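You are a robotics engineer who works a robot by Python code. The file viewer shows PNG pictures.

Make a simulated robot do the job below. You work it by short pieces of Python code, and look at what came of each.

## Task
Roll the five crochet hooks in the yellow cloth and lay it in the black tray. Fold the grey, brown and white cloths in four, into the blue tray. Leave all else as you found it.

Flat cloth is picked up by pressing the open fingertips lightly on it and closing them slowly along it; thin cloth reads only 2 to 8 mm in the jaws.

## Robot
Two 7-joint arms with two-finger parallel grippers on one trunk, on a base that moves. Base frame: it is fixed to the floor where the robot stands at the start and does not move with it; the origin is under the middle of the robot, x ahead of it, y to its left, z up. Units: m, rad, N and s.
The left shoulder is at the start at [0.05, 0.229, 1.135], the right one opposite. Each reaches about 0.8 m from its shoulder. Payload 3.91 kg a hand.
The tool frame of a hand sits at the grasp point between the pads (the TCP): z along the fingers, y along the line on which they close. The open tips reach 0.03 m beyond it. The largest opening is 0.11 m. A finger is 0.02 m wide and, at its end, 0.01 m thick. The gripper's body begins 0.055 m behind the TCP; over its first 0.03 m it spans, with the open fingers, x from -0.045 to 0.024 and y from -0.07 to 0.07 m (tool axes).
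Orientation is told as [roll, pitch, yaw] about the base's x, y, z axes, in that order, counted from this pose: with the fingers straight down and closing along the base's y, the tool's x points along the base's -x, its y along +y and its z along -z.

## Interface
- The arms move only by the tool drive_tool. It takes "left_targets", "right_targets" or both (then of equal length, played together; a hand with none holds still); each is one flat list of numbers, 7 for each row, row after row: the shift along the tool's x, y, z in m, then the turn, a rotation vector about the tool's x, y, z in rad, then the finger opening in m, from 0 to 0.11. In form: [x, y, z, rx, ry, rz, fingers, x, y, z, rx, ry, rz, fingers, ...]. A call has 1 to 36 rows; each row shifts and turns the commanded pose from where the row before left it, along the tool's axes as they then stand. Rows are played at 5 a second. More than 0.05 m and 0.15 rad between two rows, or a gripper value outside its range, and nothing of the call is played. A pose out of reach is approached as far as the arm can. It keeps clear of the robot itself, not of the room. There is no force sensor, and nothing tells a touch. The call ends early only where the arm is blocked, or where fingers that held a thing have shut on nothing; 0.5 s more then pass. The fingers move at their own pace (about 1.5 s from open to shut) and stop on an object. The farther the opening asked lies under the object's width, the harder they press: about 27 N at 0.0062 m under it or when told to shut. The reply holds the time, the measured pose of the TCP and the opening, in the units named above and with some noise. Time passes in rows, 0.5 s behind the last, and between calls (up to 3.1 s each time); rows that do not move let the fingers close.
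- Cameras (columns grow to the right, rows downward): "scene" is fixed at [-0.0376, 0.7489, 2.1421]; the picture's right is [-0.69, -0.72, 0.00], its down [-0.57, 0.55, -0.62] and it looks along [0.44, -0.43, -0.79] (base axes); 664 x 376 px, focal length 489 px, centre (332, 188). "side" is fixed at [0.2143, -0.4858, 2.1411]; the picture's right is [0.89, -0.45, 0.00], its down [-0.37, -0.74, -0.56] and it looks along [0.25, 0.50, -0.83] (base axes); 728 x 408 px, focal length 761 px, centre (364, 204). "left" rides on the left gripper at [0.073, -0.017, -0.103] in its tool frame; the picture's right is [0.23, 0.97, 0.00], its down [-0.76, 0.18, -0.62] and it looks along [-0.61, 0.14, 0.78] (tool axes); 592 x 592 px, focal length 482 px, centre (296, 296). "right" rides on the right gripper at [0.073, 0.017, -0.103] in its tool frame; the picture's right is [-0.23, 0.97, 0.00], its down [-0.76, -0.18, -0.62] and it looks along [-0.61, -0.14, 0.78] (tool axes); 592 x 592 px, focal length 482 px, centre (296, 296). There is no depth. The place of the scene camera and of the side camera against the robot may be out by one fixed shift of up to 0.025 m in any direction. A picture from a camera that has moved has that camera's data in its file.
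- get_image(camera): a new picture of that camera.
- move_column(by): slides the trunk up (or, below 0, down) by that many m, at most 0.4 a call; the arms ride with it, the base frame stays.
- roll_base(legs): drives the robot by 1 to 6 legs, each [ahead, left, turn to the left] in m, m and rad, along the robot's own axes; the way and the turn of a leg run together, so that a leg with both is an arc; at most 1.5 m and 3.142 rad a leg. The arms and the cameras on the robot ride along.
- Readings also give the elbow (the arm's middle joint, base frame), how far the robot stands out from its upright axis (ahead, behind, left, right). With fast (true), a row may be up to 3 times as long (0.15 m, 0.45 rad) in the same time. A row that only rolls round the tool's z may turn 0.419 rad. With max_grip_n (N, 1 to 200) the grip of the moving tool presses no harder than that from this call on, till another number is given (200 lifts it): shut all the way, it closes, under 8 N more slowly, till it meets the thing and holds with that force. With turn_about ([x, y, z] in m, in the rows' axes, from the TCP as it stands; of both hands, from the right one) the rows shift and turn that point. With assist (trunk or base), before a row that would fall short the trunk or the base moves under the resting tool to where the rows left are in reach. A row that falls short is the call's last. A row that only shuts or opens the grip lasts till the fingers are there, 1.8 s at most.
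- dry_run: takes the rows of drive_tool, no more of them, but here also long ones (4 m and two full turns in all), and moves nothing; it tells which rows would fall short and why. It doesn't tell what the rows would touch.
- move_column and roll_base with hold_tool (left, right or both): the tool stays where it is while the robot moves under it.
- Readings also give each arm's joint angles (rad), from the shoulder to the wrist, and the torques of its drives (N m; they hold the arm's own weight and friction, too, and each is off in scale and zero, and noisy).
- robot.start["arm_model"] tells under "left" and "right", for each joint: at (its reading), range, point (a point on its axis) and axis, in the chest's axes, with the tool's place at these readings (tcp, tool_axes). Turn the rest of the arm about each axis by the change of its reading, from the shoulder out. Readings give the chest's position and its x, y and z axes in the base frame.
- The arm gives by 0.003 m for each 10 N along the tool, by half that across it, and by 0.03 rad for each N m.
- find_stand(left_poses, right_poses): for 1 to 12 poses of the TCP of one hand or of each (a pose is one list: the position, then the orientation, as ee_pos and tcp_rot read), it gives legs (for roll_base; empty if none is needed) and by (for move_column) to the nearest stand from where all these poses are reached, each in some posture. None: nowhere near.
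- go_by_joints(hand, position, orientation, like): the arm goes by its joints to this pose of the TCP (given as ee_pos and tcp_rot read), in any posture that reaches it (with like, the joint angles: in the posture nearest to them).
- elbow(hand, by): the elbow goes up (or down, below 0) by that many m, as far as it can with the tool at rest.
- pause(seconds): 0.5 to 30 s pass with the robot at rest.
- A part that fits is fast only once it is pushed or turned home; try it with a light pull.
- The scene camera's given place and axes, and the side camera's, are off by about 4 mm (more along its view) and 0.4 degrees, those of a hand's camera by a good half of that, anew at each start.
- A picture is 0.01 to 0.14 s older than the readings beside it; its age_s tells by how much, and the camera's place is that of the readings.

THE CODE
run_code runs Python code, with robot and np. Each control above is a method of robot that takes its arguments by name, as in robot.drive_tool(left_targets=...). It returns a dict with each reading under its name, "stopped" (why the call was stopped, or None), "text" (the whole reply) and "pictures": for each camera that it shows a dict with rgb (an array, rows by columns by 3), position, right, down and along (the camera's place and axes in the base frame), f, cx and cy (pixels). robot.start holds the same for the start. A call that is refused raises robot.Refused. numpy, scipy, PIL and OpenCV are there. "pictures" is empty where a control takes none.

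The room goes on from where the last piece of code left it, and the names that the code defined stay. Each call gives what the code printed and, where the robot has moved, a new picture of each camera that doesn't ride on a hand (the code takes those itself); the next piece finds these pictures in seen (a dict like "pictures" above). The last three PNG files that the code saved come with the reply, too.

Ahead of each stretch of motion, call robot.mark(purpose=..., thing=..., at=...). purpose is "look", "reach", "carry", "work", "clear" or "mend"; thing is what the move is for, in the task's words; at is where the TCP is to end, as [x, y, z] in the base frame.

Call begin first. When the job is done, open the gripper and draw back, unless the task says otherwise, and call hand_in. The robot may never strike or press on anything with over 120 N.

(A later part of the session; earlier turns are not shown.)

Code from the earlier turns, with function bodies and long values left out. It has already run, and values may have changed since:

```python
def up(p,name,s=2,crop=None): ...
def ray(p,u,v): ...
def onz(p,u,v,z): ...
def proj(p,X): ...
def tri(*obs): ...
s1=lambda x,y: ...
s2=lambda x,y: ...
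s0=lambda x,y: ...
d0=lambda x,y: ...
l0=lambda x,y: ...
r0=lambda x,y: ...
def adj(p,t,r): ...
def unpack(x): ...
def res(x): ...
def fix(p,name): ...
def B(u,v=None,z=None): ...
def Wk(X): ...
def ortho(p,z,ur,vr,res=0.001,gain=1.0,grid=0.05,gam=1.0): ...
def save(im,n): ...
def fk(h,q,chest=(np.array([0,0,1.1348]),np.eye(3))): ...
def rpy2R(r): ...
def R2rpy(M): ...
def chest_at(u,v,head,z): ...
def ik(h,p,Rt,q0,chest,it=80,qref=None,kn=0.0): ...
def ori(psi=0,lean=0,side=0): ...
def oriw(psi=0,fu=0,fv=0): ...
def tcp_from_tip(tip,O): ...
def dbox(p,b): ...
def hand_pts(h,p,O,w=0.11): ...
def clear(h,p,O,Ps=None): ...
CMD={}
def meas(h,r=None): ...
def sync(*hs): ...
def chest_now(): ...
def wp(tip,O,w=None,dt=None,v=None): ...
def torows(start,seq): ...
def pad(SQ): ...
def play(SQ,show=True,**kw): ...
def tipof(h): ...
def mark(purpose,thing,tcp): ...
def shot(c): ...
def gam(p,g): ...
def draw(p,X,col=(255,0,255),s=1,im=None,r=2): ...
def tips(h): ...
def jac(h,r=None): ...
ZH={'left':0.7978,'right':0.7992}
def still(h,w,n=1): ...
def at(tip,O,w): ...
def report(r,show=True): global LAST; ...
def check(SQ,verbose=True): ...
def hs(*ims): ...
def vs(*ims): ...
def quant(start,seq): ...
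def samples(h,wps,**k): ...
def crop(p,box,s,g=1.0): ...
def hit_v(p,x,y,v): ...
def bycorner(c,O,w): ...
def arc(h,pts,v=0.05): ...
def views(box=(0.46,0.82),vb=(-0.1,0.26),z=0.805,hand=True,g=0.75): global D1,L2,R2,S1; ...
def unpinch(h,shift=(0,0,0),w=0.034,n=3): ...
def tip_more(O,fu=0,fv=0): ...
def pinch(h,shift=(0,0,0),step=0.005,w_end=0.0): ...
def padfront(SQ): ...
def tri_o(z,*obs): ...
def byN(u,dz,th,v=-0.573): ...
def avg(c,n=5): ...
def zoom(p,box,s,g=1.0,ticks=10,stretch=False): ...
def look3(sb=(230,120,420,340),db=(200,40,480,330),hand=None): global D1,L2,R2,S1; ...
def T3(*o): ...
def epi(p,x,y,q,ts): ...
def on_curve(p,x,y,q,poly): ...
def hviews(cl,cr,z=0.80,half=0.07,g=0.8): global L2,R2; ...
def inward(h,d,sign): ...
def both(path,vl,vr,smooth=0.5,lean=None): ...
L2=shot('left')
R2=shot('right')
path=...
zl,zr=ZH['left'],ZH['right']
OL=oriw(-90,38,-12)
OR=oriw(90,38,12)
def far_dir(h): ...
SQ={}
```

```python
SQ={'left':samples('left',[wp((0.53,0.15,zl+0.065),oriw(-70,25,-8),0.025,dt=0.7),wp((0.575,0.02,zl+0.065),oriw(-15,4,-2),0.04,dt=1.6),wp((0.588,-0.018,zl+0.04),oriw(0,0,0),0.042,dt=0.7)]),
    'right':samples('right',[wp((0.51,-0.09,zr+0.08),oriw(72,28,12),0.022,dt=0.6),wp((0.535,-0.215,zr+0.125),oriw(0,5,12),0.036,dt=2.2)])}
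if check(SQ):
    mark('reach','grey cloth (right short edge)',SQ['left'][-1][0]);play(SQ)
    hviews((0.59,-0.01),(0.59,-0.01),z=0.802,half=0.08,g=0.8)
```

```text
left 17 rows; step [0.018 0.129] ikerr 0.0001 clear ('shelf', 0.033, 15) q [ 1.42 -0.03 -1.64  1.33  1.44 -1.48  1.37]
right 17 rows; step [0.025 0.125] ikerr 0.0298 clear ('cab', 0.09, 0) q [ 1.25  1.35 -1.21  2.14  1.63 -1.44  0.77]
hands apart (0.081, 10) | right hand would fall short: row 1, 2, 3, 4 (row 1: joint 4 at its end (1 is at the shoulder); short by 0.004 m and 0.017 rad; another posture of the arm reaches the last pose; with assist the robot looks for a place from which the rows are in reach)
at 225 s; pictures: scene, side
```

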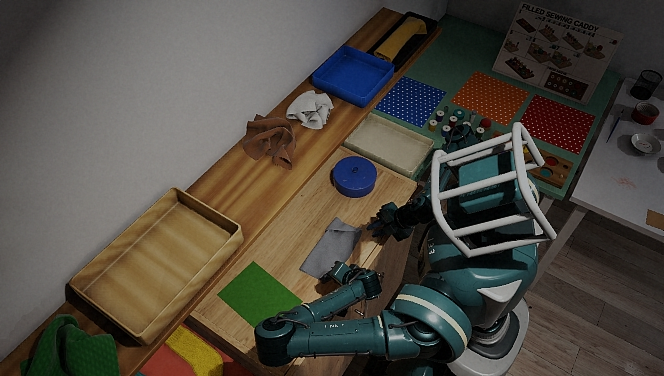

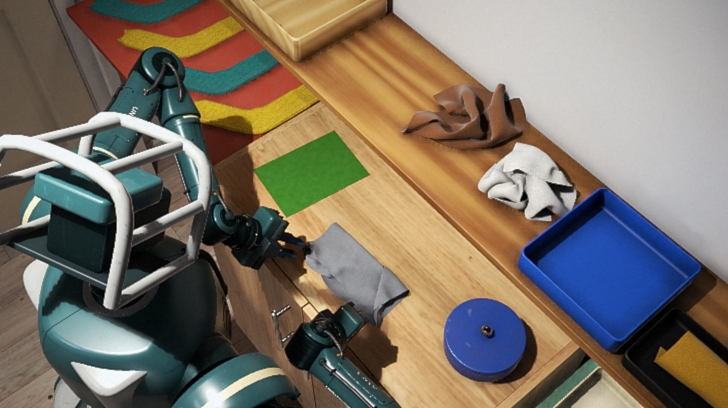

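```python
print([np.round(j['range'],2).tolist() for j in robot.start['arm_model']['left']['joints']] if 'joints' in robot.start['arm_model']['left'] else robot.start['arm_model']['left'])
SQ={'left':samples('left',[wp((0.535,0.15,zl+0.065),oriw(-70,22,-8),0.025,dt=0.8),wp((0.575,0.02,zl+0.065),oriw(-15,4,-2),0.04,dt=1.6),wp((0.588,-0.018,zl+0.04),oriw(0,0,0),0.042,dt=0.7)]),
    'right':samples('right',[wp((0.515,-0.08,zr+0.07),oriw(76,18,12),0.022,dt=0.8),wp((0.535,-0.215,zr+0.115),oriw(0,0,12),0.036,dt=2.2)])}
if check(SQ):
    mark('reach','grey cloth (right short edge)',SQ['left'][-1][0]);play(SQ)
    hviews((0.59,-0.01),(0.59,-0.01),z=0.802,half=0.08,g=0.8)
```

```text
{'at': [-0.20159, 2.47523, 0.82292, 1.59785, 2.52305, -1.86, 0.66968], 'range': [[-1.15192, 2.96706], [-0.40143, 2.56563], [-2.56563, 2.56563], [0.03491, 2.51327], [-2.86234, 2.86234], [-2.00713, 2.00713], [-3.00197, 3.00197]], 'point': [[0.05, 0.1646, 0.0], [0.05, 0.229, 0.0], [0.0646, 0.2865, 0.0716], [0.1139, 0.4091, 0.2449], [0.1897, 0.3642, 0.288], [0.3432, 0.2433, 0.3465], [0.3432, 0.2431, 0.2915]], 'axis': [[0.0, -1.0, 0.0], [0.9797, 0.0, -0.2002], [-0.1574, -0.6182, -0.7701], [0.6342, 0.5345, -0.5587], [-0.7525, 0.5929, -0.2869], [-0.6198, -0.7848, 0.0039], [0.0011, 0.0041, 1.0]], 'slides': [False, False, False, False, False, False, False], 'tcp': [0.343, 0.2425, 0.1565], 'tool_axes': [[-1.0, -0.0013, 0.0011], [-0.0013, 1.0, -0.0041], [-0.0011, -0.0041, -1.0]]}
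left 18 rows; step [0.017 0.123] ikerr 0.0001 clear ('shelf', 0.033, 16) q [ 1.45 -0.03 -1.67  1.33  1.47 -1.45  1.37]
right 18 rows; step [0.016 0.126] ikerr 0.0067 clear ('shelf', 0.07, 16) q [ 1.26  1.3  -1.24  2.07  1.67 -1.49  0.75]
hands apart (0.075, 11) | every row is in reach
t 229.1 stopped: None | chest [0.154 0.071 1.135]
  left tip [ 0.5888 -0.0186  0.8382] err [ 0.8 -0.6  0.4] rot 0.006 w 0.0397 elbow [0.51 0.27 1.09] q [ 1.44 -0.04 -1.66  1.33  1.46 -1.46  1.38] tq [14.11, -0.45, 5.81, 0.96] ('shelf', 0.032)
  right tip [ 0.5348 -0.2157  0.9147] err [-0.4 -0.7  0.5] rot 0.006 w 0.0331 elbow [ 0.3  -0.45  1.11] q [ 1.24  1.3  -1.22  2.07  1.66 -1.49  0.75] tq [8.17, 1.08, 6.4, -0.39] ('shelf', 0.071)
at 229 s; pictures: scene, side, b.png, c.png
```

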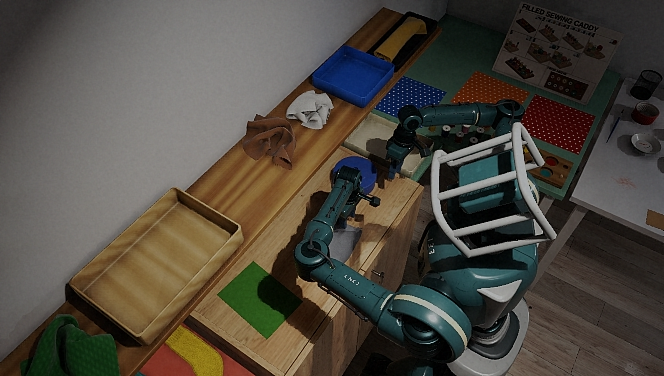

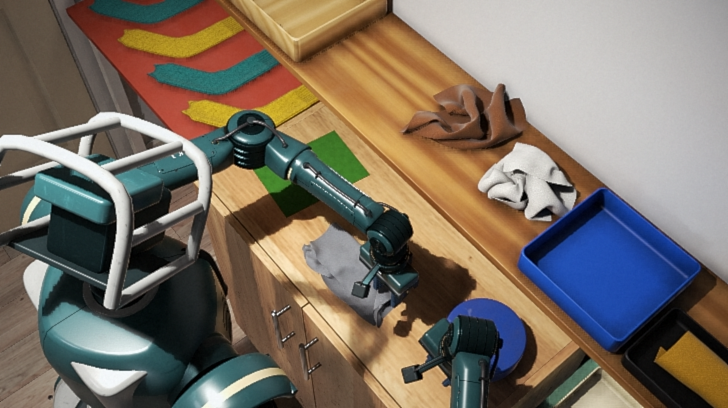

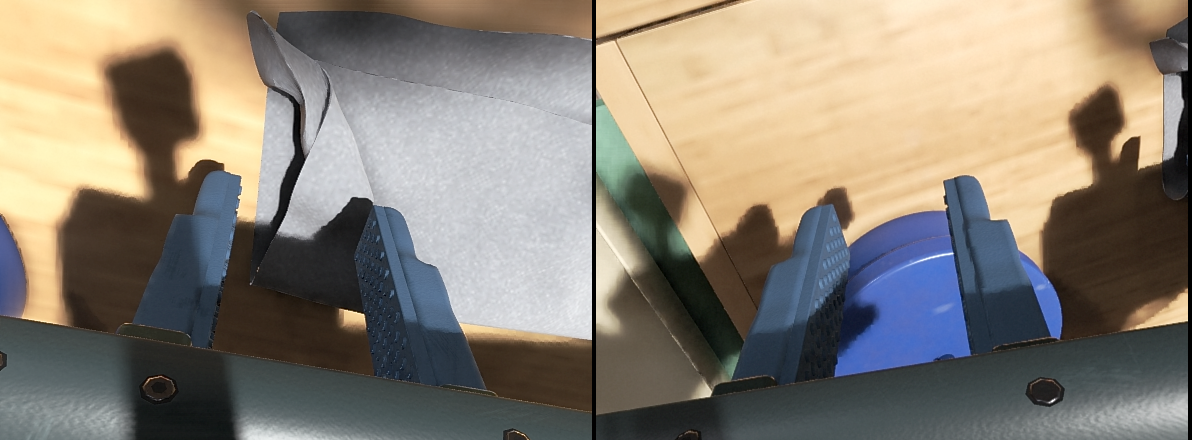

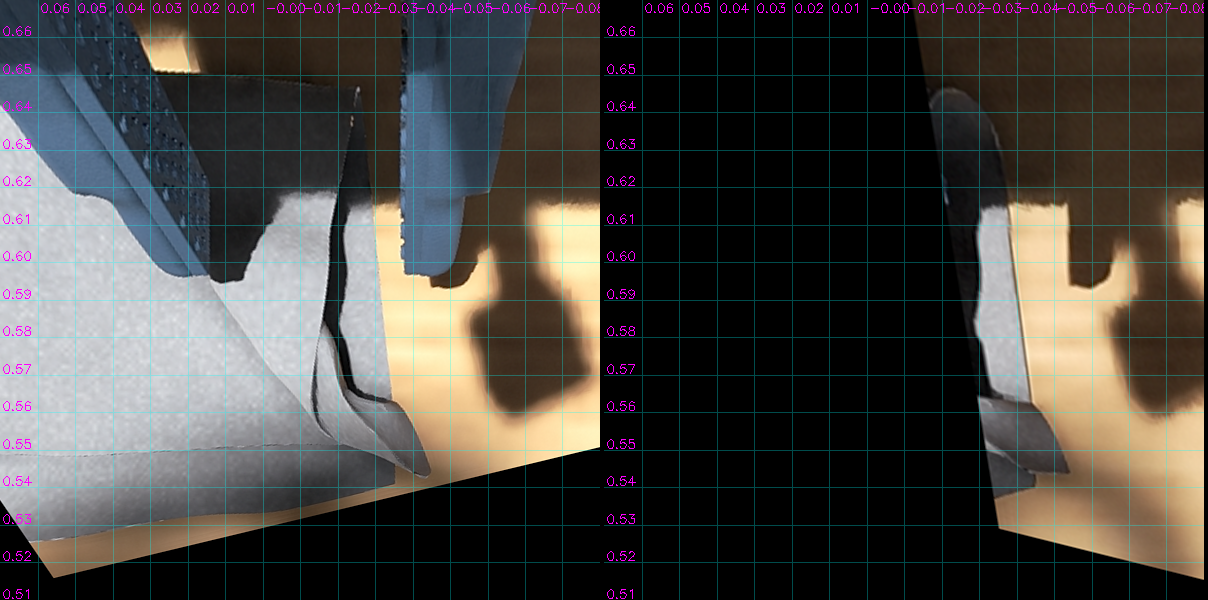

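```python
O=oriw(0,0,2.5)
SQ={'left':samples('left',[wp((0.590,-0.021,zl+0.008),O,dt=0.6),wp((0.590,-0.021,zl+0.0002),O,dt=0.5)])}
if check(SQ):
    mark('reach','grey cloth (right short edge)',SQ['left'][-1][0]);play(SQ)
    hviews((0.59,-0.01),(0.59,-0.01),z=0.80,half=0.08,g=0.7)
```

```text
left 8 rows; step [0.01  0.013] ikerr 0.0002 clear ('shelf', 0.034, 0) q [ 1.38 -0.09 -1.72  1.23  1.42 -1.43  1.35]
hands apart (0.084, 5) | every row is in reach
t 230.8 stopped: None | chest [0.154 0.071 1.135]
  left tip [ 0.5911 -0.022   0.7992] err [ 1.1 -1.   1.2] rot 0.004 w 0.0398 elbow [0.5  0.25 1.08] q [ 1.39 -0.1  -1.72  1.22  1.44 -1.43  1.35] tq [12.3, -1.99, 4.73, 1.07] ('tin', 0.05)
  right tip [ 0.5348 -0.2156  0.9147] err [-0.4 -0.6  0.5] rot 0.008 w 0.0331 elbow [ 0.3  -0.45  1.11] q [ 1.24  1.3  -1.22  2.07  1.66 -1.49  0.75] tq [7.89, 1.1, 6.33, -0.51] ('shelf', 0.072)
at 231 s; pictures: scene, side, b.png, c.png
```

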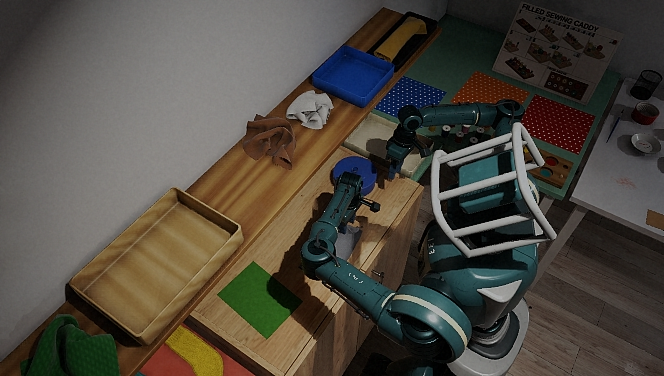

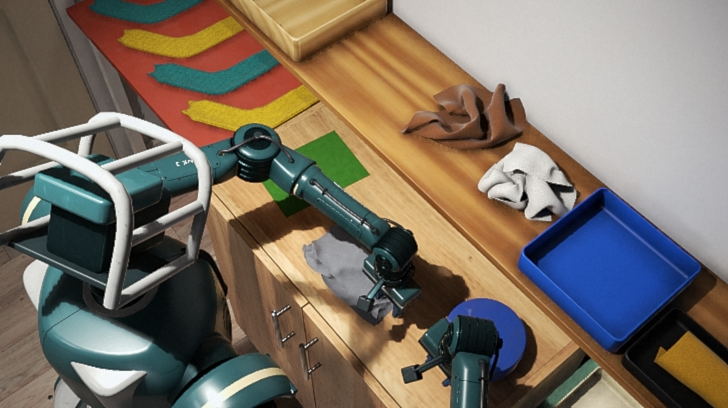

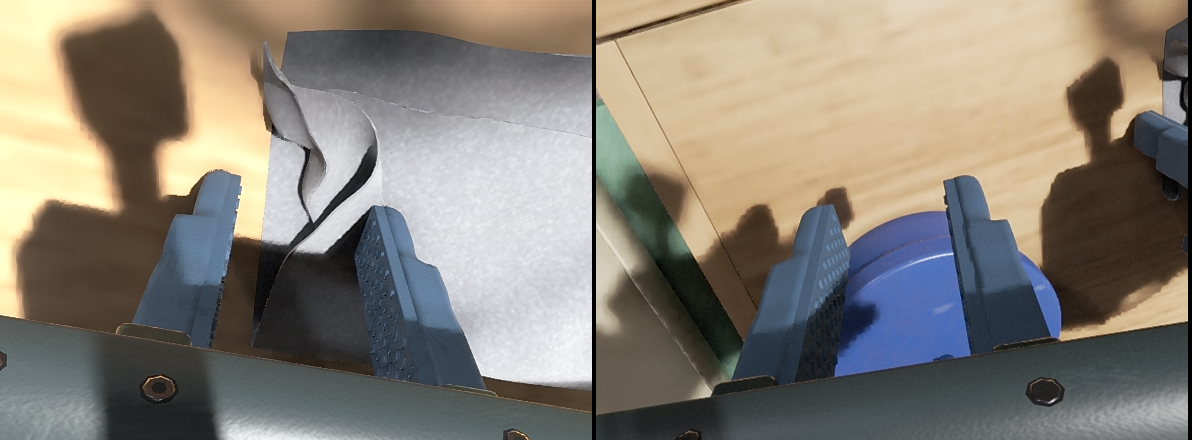

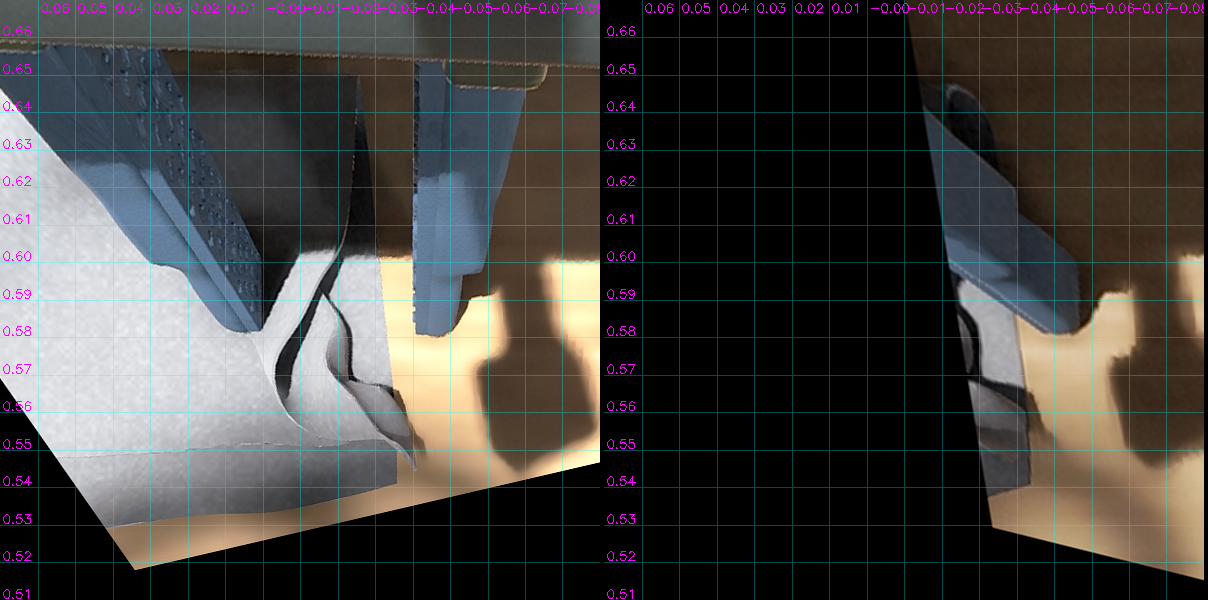

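```python
mark('reach','grey cloth (right short edge)',CMD['left'][0]+[0,0.016,0])
play({'left':pinch('left',(0,0.016,-0.0003))})
hviews((0.59,-0.01),(0.59,-0.01),z=0.80,half=0.08,g=0.7)
save(hs(zoom(L2,(140,20,480,380),2,0.6,40),zoom(R2,(440,0,592,240),3,0.6,40)),'b.png')
```

```text
t 232.9 stopped: None | chest [0.153 0.071 1.135]
  left tip [ 0.5904 -0.0064  0.7998] err [ 0.2 -1.4  2.1] rot 0.006 w 0.0026 elbow [0.51 0.27 1.08] q [ 1.4  -0.04 -1.72  1.29  1.42 -1.42  1.36] tq [11.84, -0.04, 4.22, 0.65] ('shelf', 0.059)
  right tip [ 0.5346 -0.2157  0.9147] err [-0.6 -0.7  0.5] rot 0.008 w 0.0331 elbow [ 0.3  -0.45  1.11] q [ 1.24  1.3  -1.22  2.07  1.66 -1.49  0.75] tq [8.11, 1.06, 6.41, -0.49] ('shelf', 0.072)
at 233 s; pictures: scene, side, c.png, b.png
```

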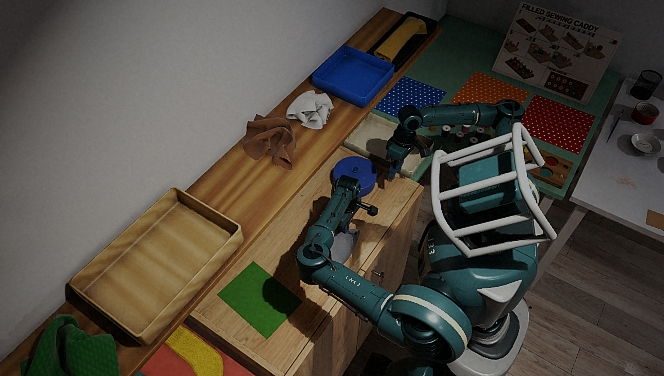

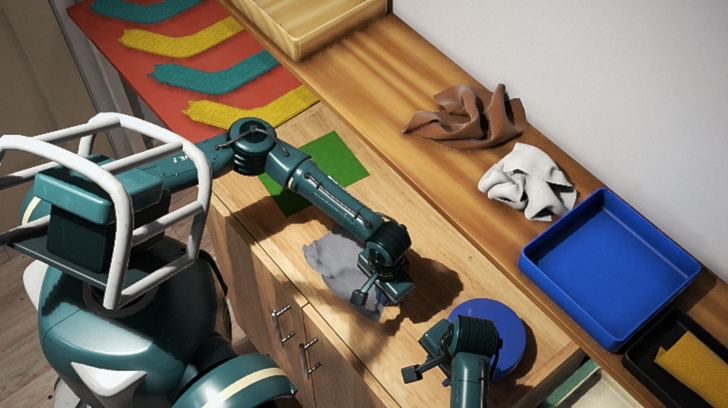

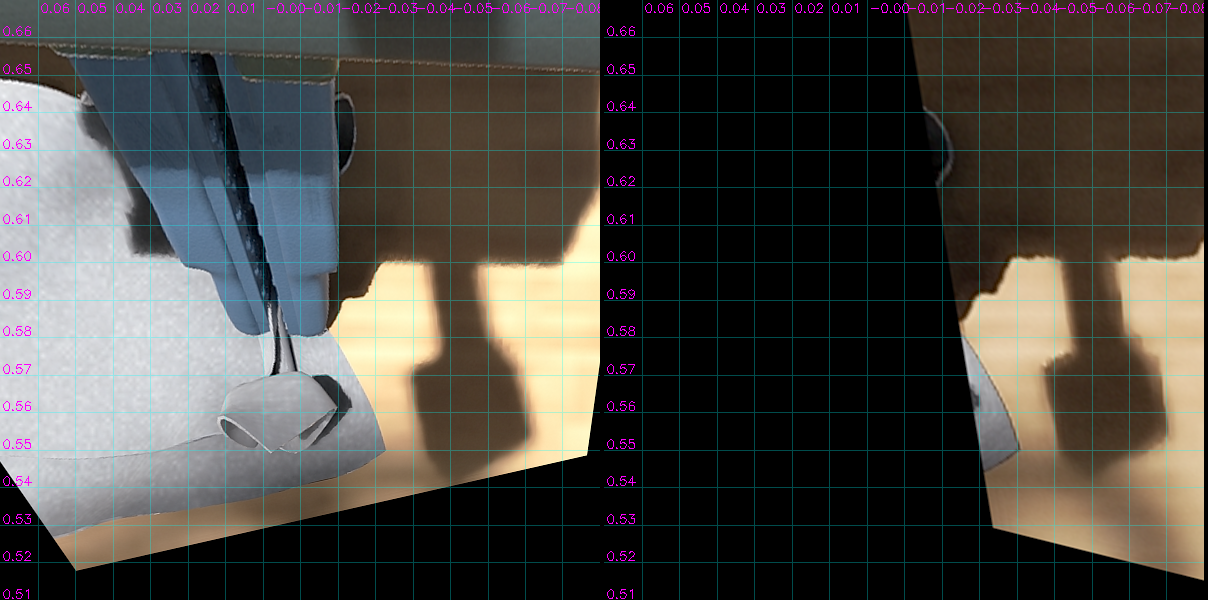

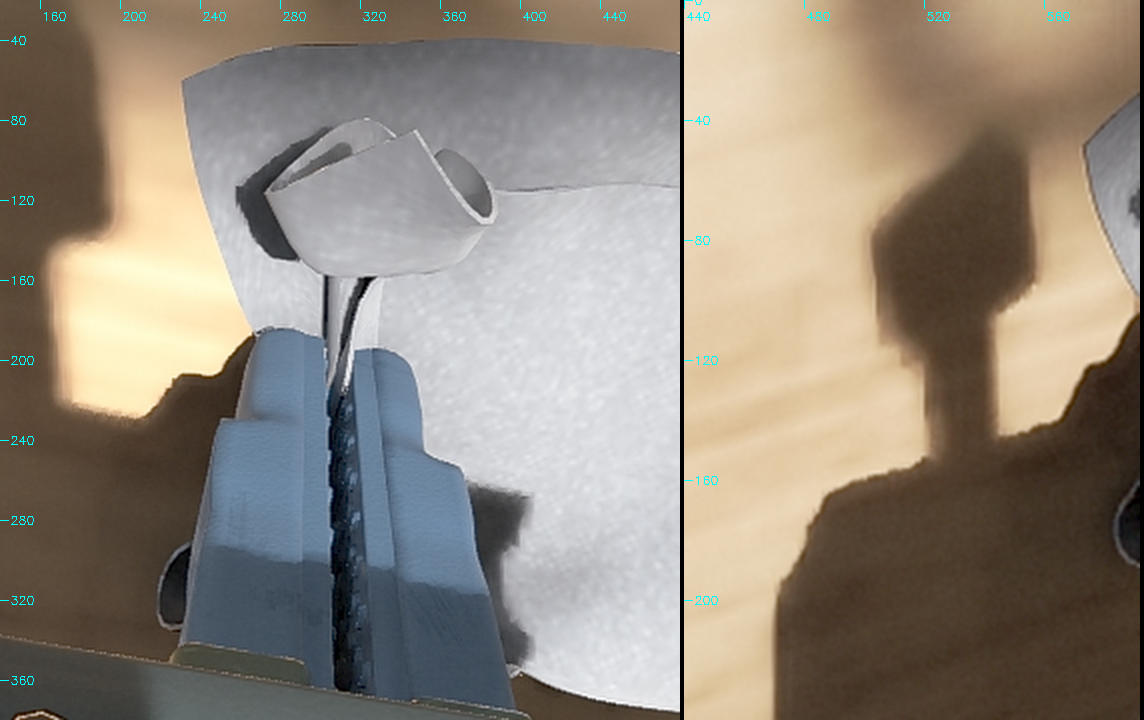

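```python
def arcv(h,u,pts,psi=0):
    return samples(h,[wp((u,vv,ZH[h]+dz),oriw(psi,fu,fv),dt=dt) for vv,dz,fu,fv,dt in pts],smooth=0.4)
SQ={'left':arcv('left',0.589,[(0.002,0.025,2,0,0.5),(0.025,0.055,6,-3,0.5),(0.062,0.072,8,-10,0.5)])}
if check(SQ):
    mark('work','grey cloth (second fold)',SQ['left'][-1][0]);play(SQ)
    views(box=(0.46,0.76),vb=(-0.12,0.28),z=0.80,g=0.7)
```

```text
left 10 rows; step [0.016 0.047] ikerr 0.0002 clear ('shelf', 0.045, 4) q [ 1.48  0.37 -1.64  1.8   1.35 -1.31  1.46]
hands apart (0.102, 0) | every row is in reach
t 235.4 stopped: None | chest [0.154 0.071 1.136]
  left tip [0.5895 0.0612 0.8695] err [ 0.4 -0.9 -0.3] rot 0.006 w 0.0024 elbow [0.5  0.39 1.11] q [ 1.48  0.37 -1.63  1.8   1.35 -1.31  1.46] tq [12.49, -0.23, 6.84, 0.76] ('shelf', 0.049)
  right tip [ 0.5347 -0.2158  0.9146] err [-0.5 -0.8  0.4] rot 0.008 w 0.0331 elbow [ 0.3  -0.45  1.11] q [ 1.24  1.3  -1.22  2.07  1.66 -1.49  0.75] tq [8.25, 0.95, 6.27, -0.73] ('shelf', 0.072)
at 235 s; pictures: scene, side, a.png, b.png
```

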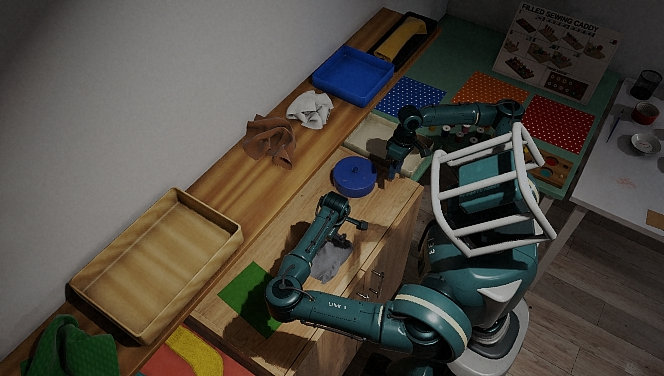

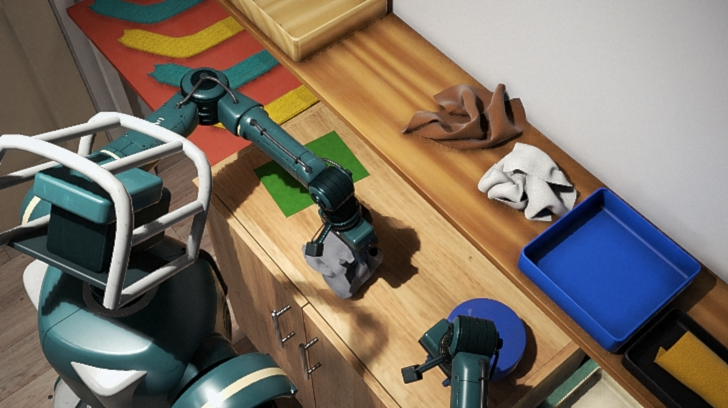

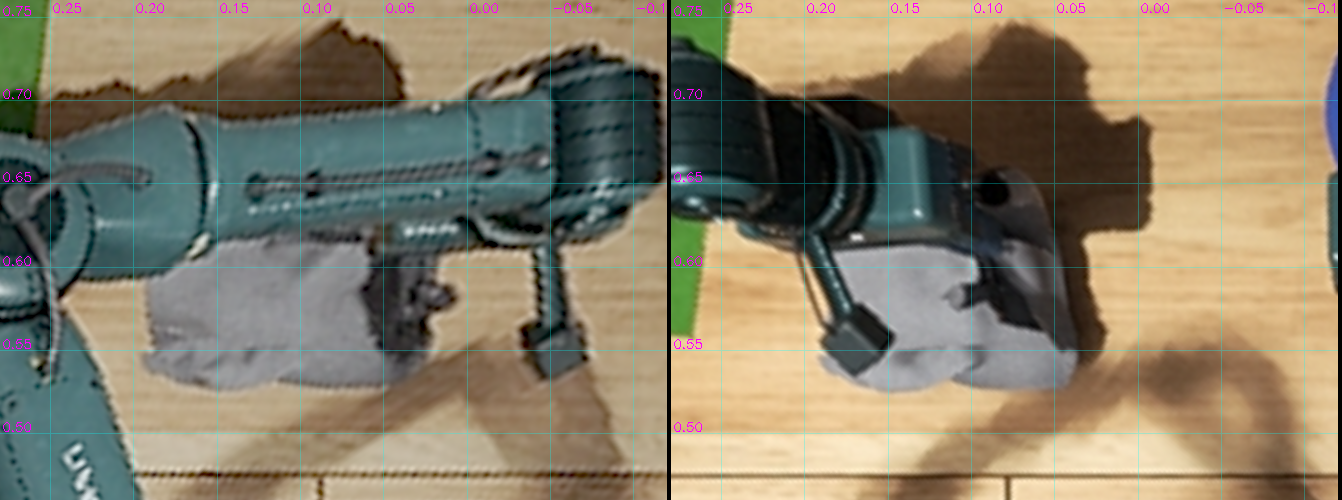

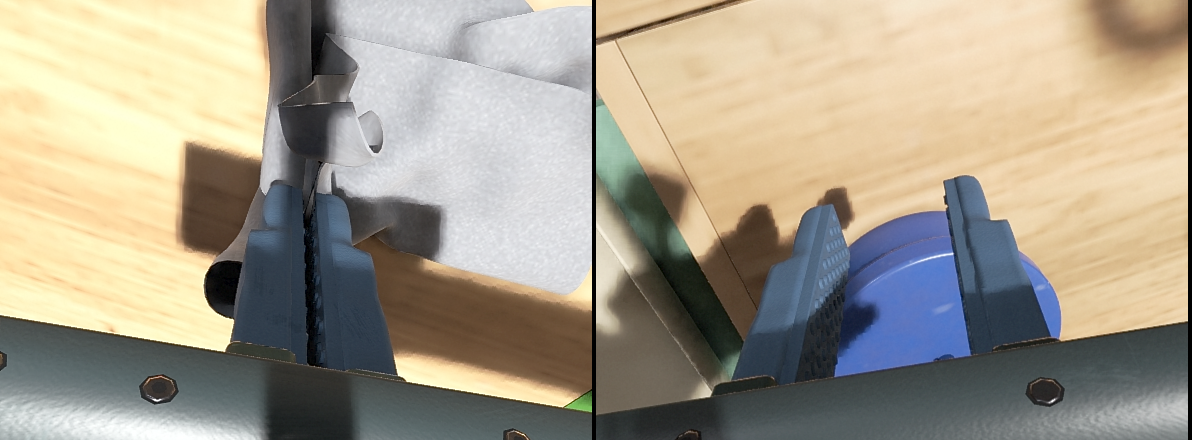

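```python
D1=avg('side',4)
save(hs(zoom(L2,(180,0,460,340),2.5,0.7,40),zoom(D1,(300,210,400,310),8,0.8,10,True)),'b.png')
```

```text
at 235 s; pictures: b.png
```

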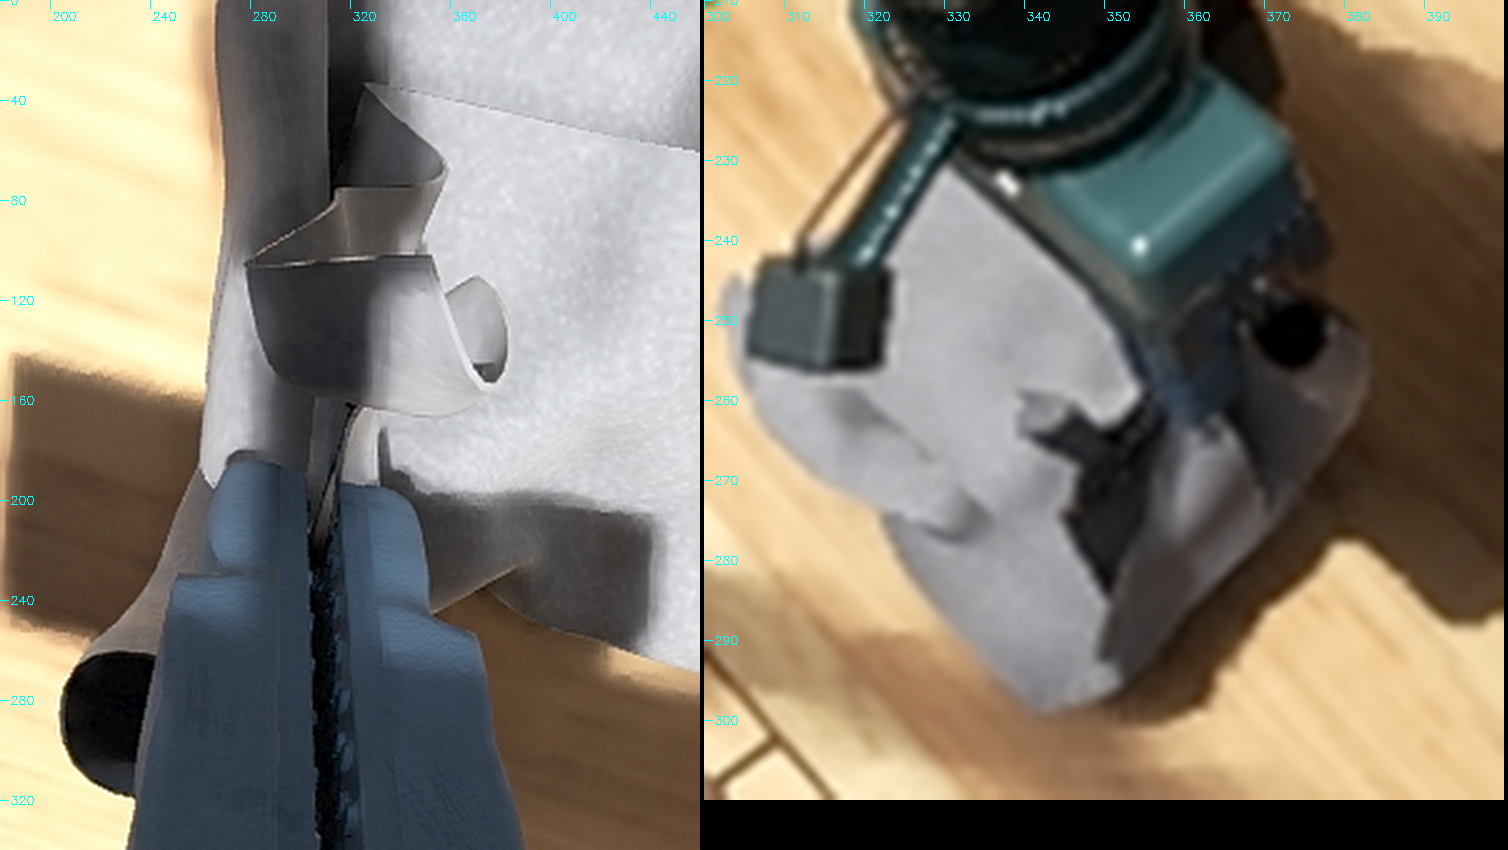

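```python
SQ={'left':arcv('left',0.587,[(0.10,0.070,6,-20,0.5),(0.135,0.052,3,-30,0.5),(0.155,0.030,0,-38,0.45),(0.161,0.020,0,-40,0.35)])}
if check(SQ):
    mark('work','grey cloth (second fold)',SQ['left'][-1][0]);play(SQ)
    views(box=(0.46,0.76),vb=(-0.05,0.28),z=0.80,g=0.7)
    save(hs(zoom(L2,(100,0,500,340),2.2,0.7,40),zoom(D1,(290,205,390,305),8,0.8,10,True)),'b.png')
```

```text
left 11 rows; step [0.018 0.073] ikerr 0.0002 clear ('cab', 0.045, 10) q [ 1.13  0.88 -1.48  1.8   1.77 -0.87  0.69]
hands apart (0.184, 0) | every row is in reach
t 238.1 stopped: None | chest [0.154 0.071 1.135]
  left tip [0.5877 0.1602 0.8175] err [ 0.6 -0.8 -0.3] rot 0.003 w 0.0024 elbow [0.4  0.53 1.05] q [ 1.13  0.88 -1.48  1.8   1.76 -0.87  0.7 ] tq [10.61, 1.31, 6.3, 1.88] ('cab', 0.045)
  right tip [ 0.5348 -0.2157  0.9146] err [-0.4 -0.7  0.4] rot 0.008 w 0.0331 elbow [ 0.3  -0.45  1.11] q [ 1.24  1.3  -1.22  2.07  1.66 -1.49  0.75] tq [8.23, 0.81, 6.58, -0.5] ('shelf', 0.072)
at 238 s; pictures: scene, side, a.png, b.png
```

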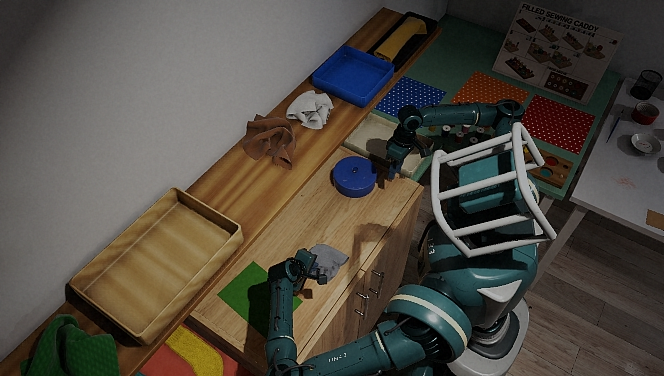

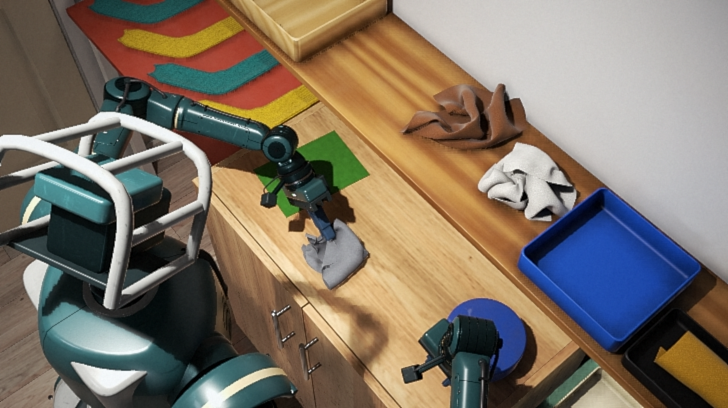

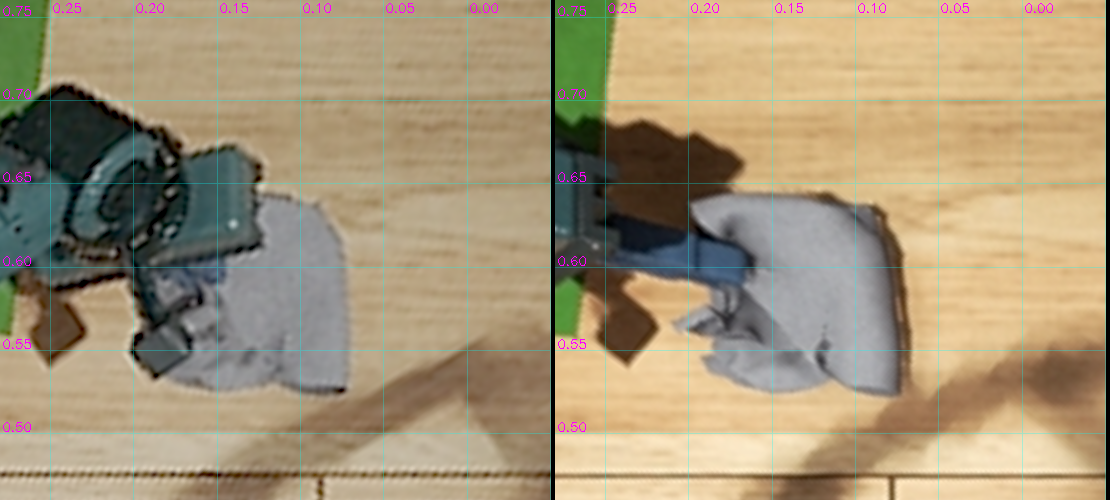

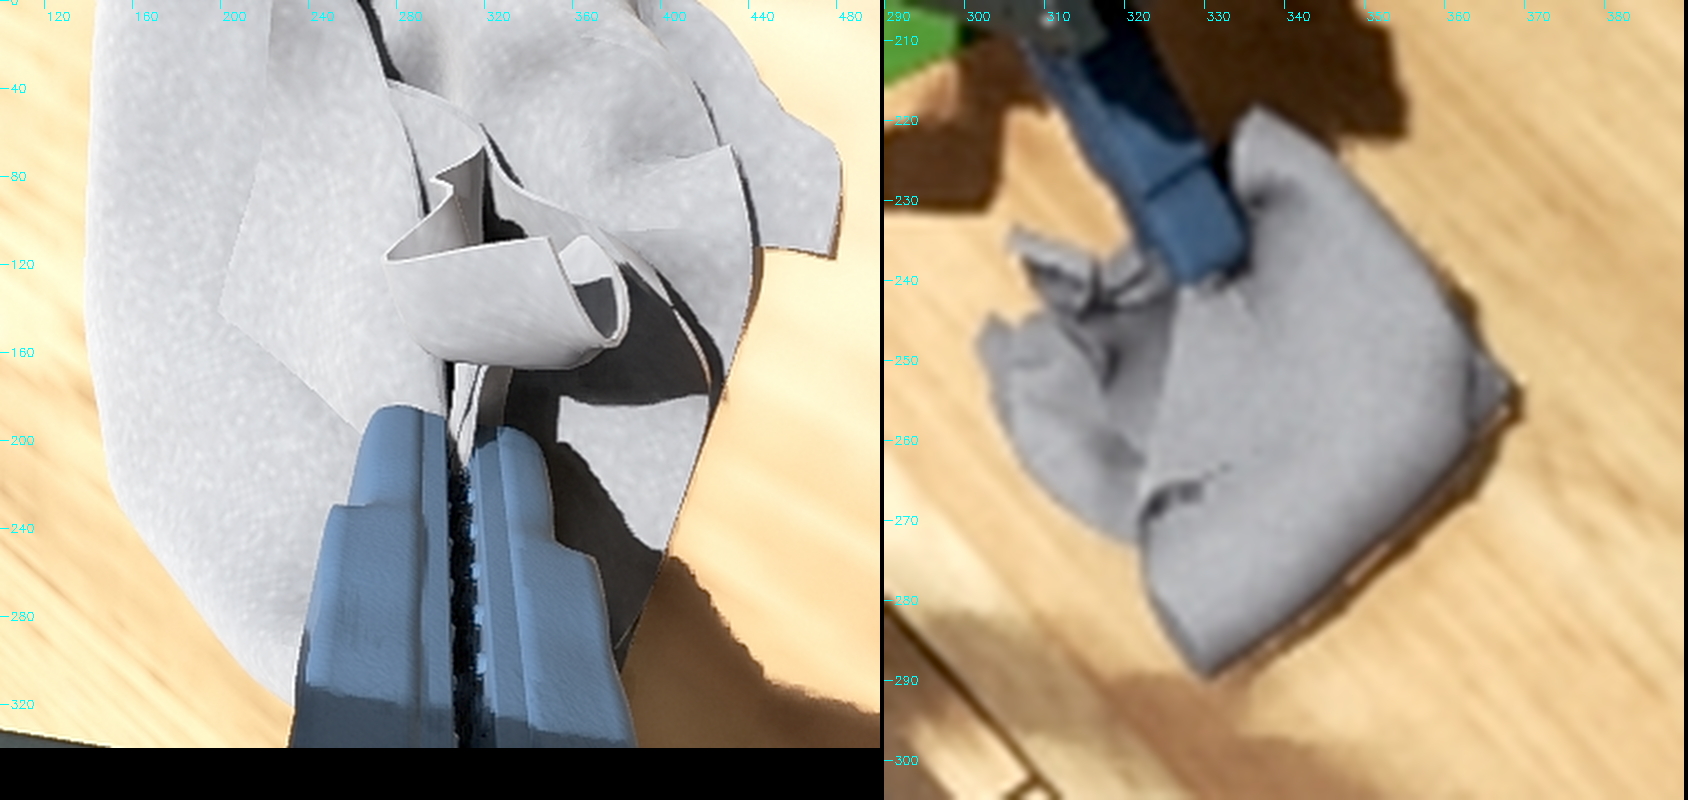

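```python
h='left'
s0=samples(h,[wp((0.586,0.167,zl+0.016),oriw(0,0,-40),dt=0.4)],smooth=0.2)
p,O,w=s0[-1];d=-O[:,1]
s1=[(p+d*0.005,O,0.012),(p+d*0.008,O,0.018),(p+d*0.008,O,0.018)]
t=s1[-1][0]+0.03*O[:,2]
s2=samples(h,[wp(t+[0,0.028,-0.001],oriw(0,0,-30),dt=0.7),wp(t+[-0.005,0.04,0.03],oriw(0,0,-18),dt=0.6)],start=s1[-1])
SQ={h:s0+s1+s2}
if check(SQ):
    mark('clear','grey cloth',SQ['left'][-1][0]);play(SQ)
    views(box=(0.46,0.76),vb=(-0.05,0.28),z=0.80,g=0.7)
    save(hs(zoom(L2,(0,0,400,340),2.2,0.9,40),zoom(D1,(290,205,390,305),8,0.8,10,True)),'b.png')
```

```text
left 15 rows; step [0.011 0.065] ikerr 0.0001 clear ('shelf', 0.038, 14) q [ 1.36  0.85 -1.56  1.91  1.55 -1.2   1.02]
hands apart (0.331, 14) | every row is in reach
t 241.5 stopped: None | chest [0.154 0.071 1.134]
  left tip [0.5813 0.2    0.8489] err [ 0.1 -0.9 -0.1] rot 0.006 w 0.0178 elbow [0.42 0.52 1.09] q [ 1.38  0.85 -1.58  1.91  1.55 -1.2   1.03] tq [11.82, 0.71, 6.44, 0.9] ('shelf', 0.039)
  right tip [ 0.5348 -0.2157  0.9146] err [-0.4 -0.7  0.4] rot 0.008 w 0.0331 elbow [ 0.3  -0.45  1.11] q [ 1.24  1.3  -1.22  2.07  1.66 -1.5   0.75] tq [8.26, 1.11, 6.5, -0.7] ('shelf', 0.072)
at 241 s; pictures: scene, side, a.png, b.png
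```

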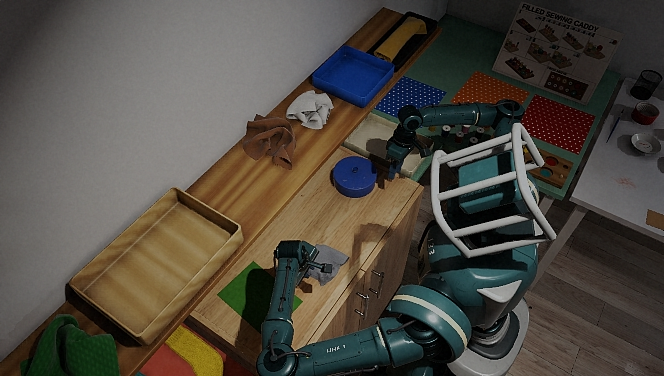

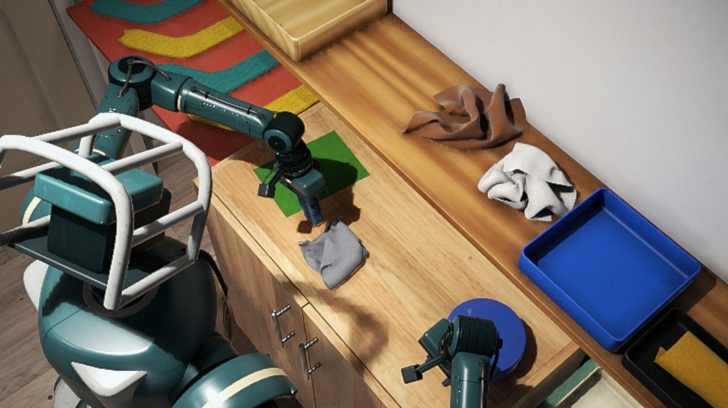

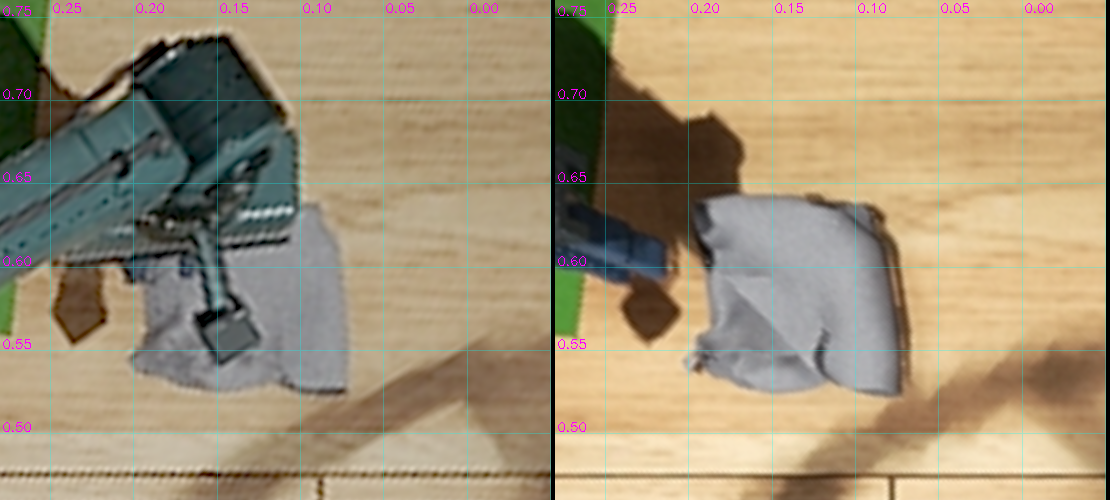

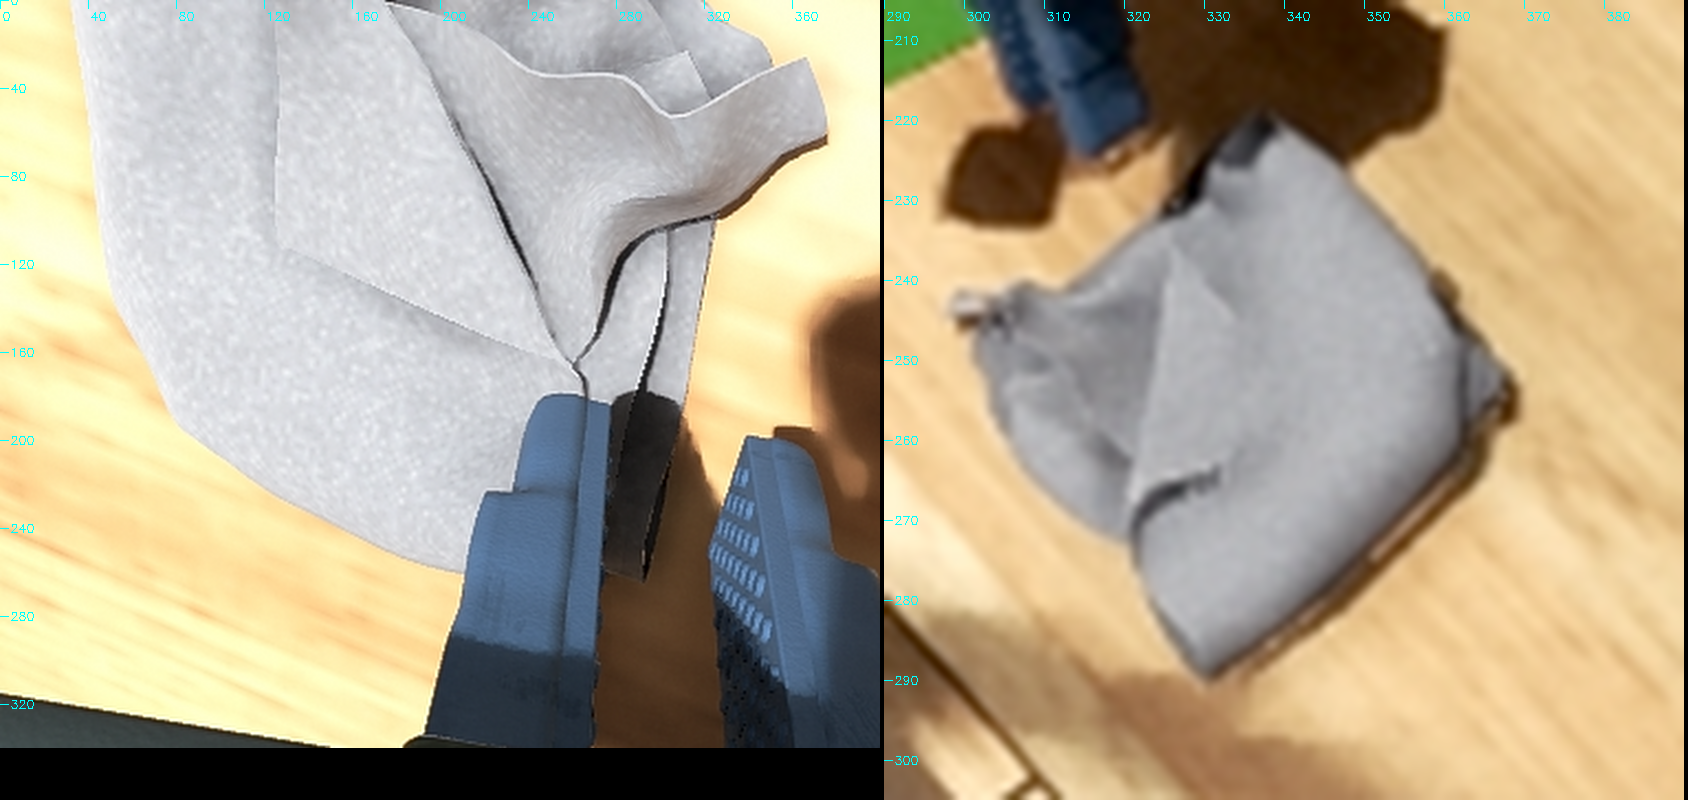

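```python
S1=avg('scene',8);D1=avg('side',6)
save(hs(zoom(S1,(235,82,345,178),8,0.55,10,True),zoom(D1,(395,75,585,230),5,0.8,10,True)),'a.png')
save(hs(ortho(L2,0.806,(0.50,0.68),(0.05,0.23),0.0003,grid=0.02,gam=1.3),ortho(S1,0.80,(0.50,0.68),(0.05,0.23),0.0003,grid=0.02,gam=0.6),ortho(D1,0.80,(0.50,0.68),(0.05,0.23),0.0003,grid=0.02,gam=0.9)),'b.png')
save(hs(ortho(S1,1.135,(0.66,0.92),(-0.23,0.17),0.0005,grid=0.05,gam=0.55),ortho(D1,1.135,(0.66,0.92),(-0.23,0.17),0.0005,grid=0.05,gam=0.8)),'c.png')
```

```text
at 241 s; pictures: a.png, b.png, c.png
```

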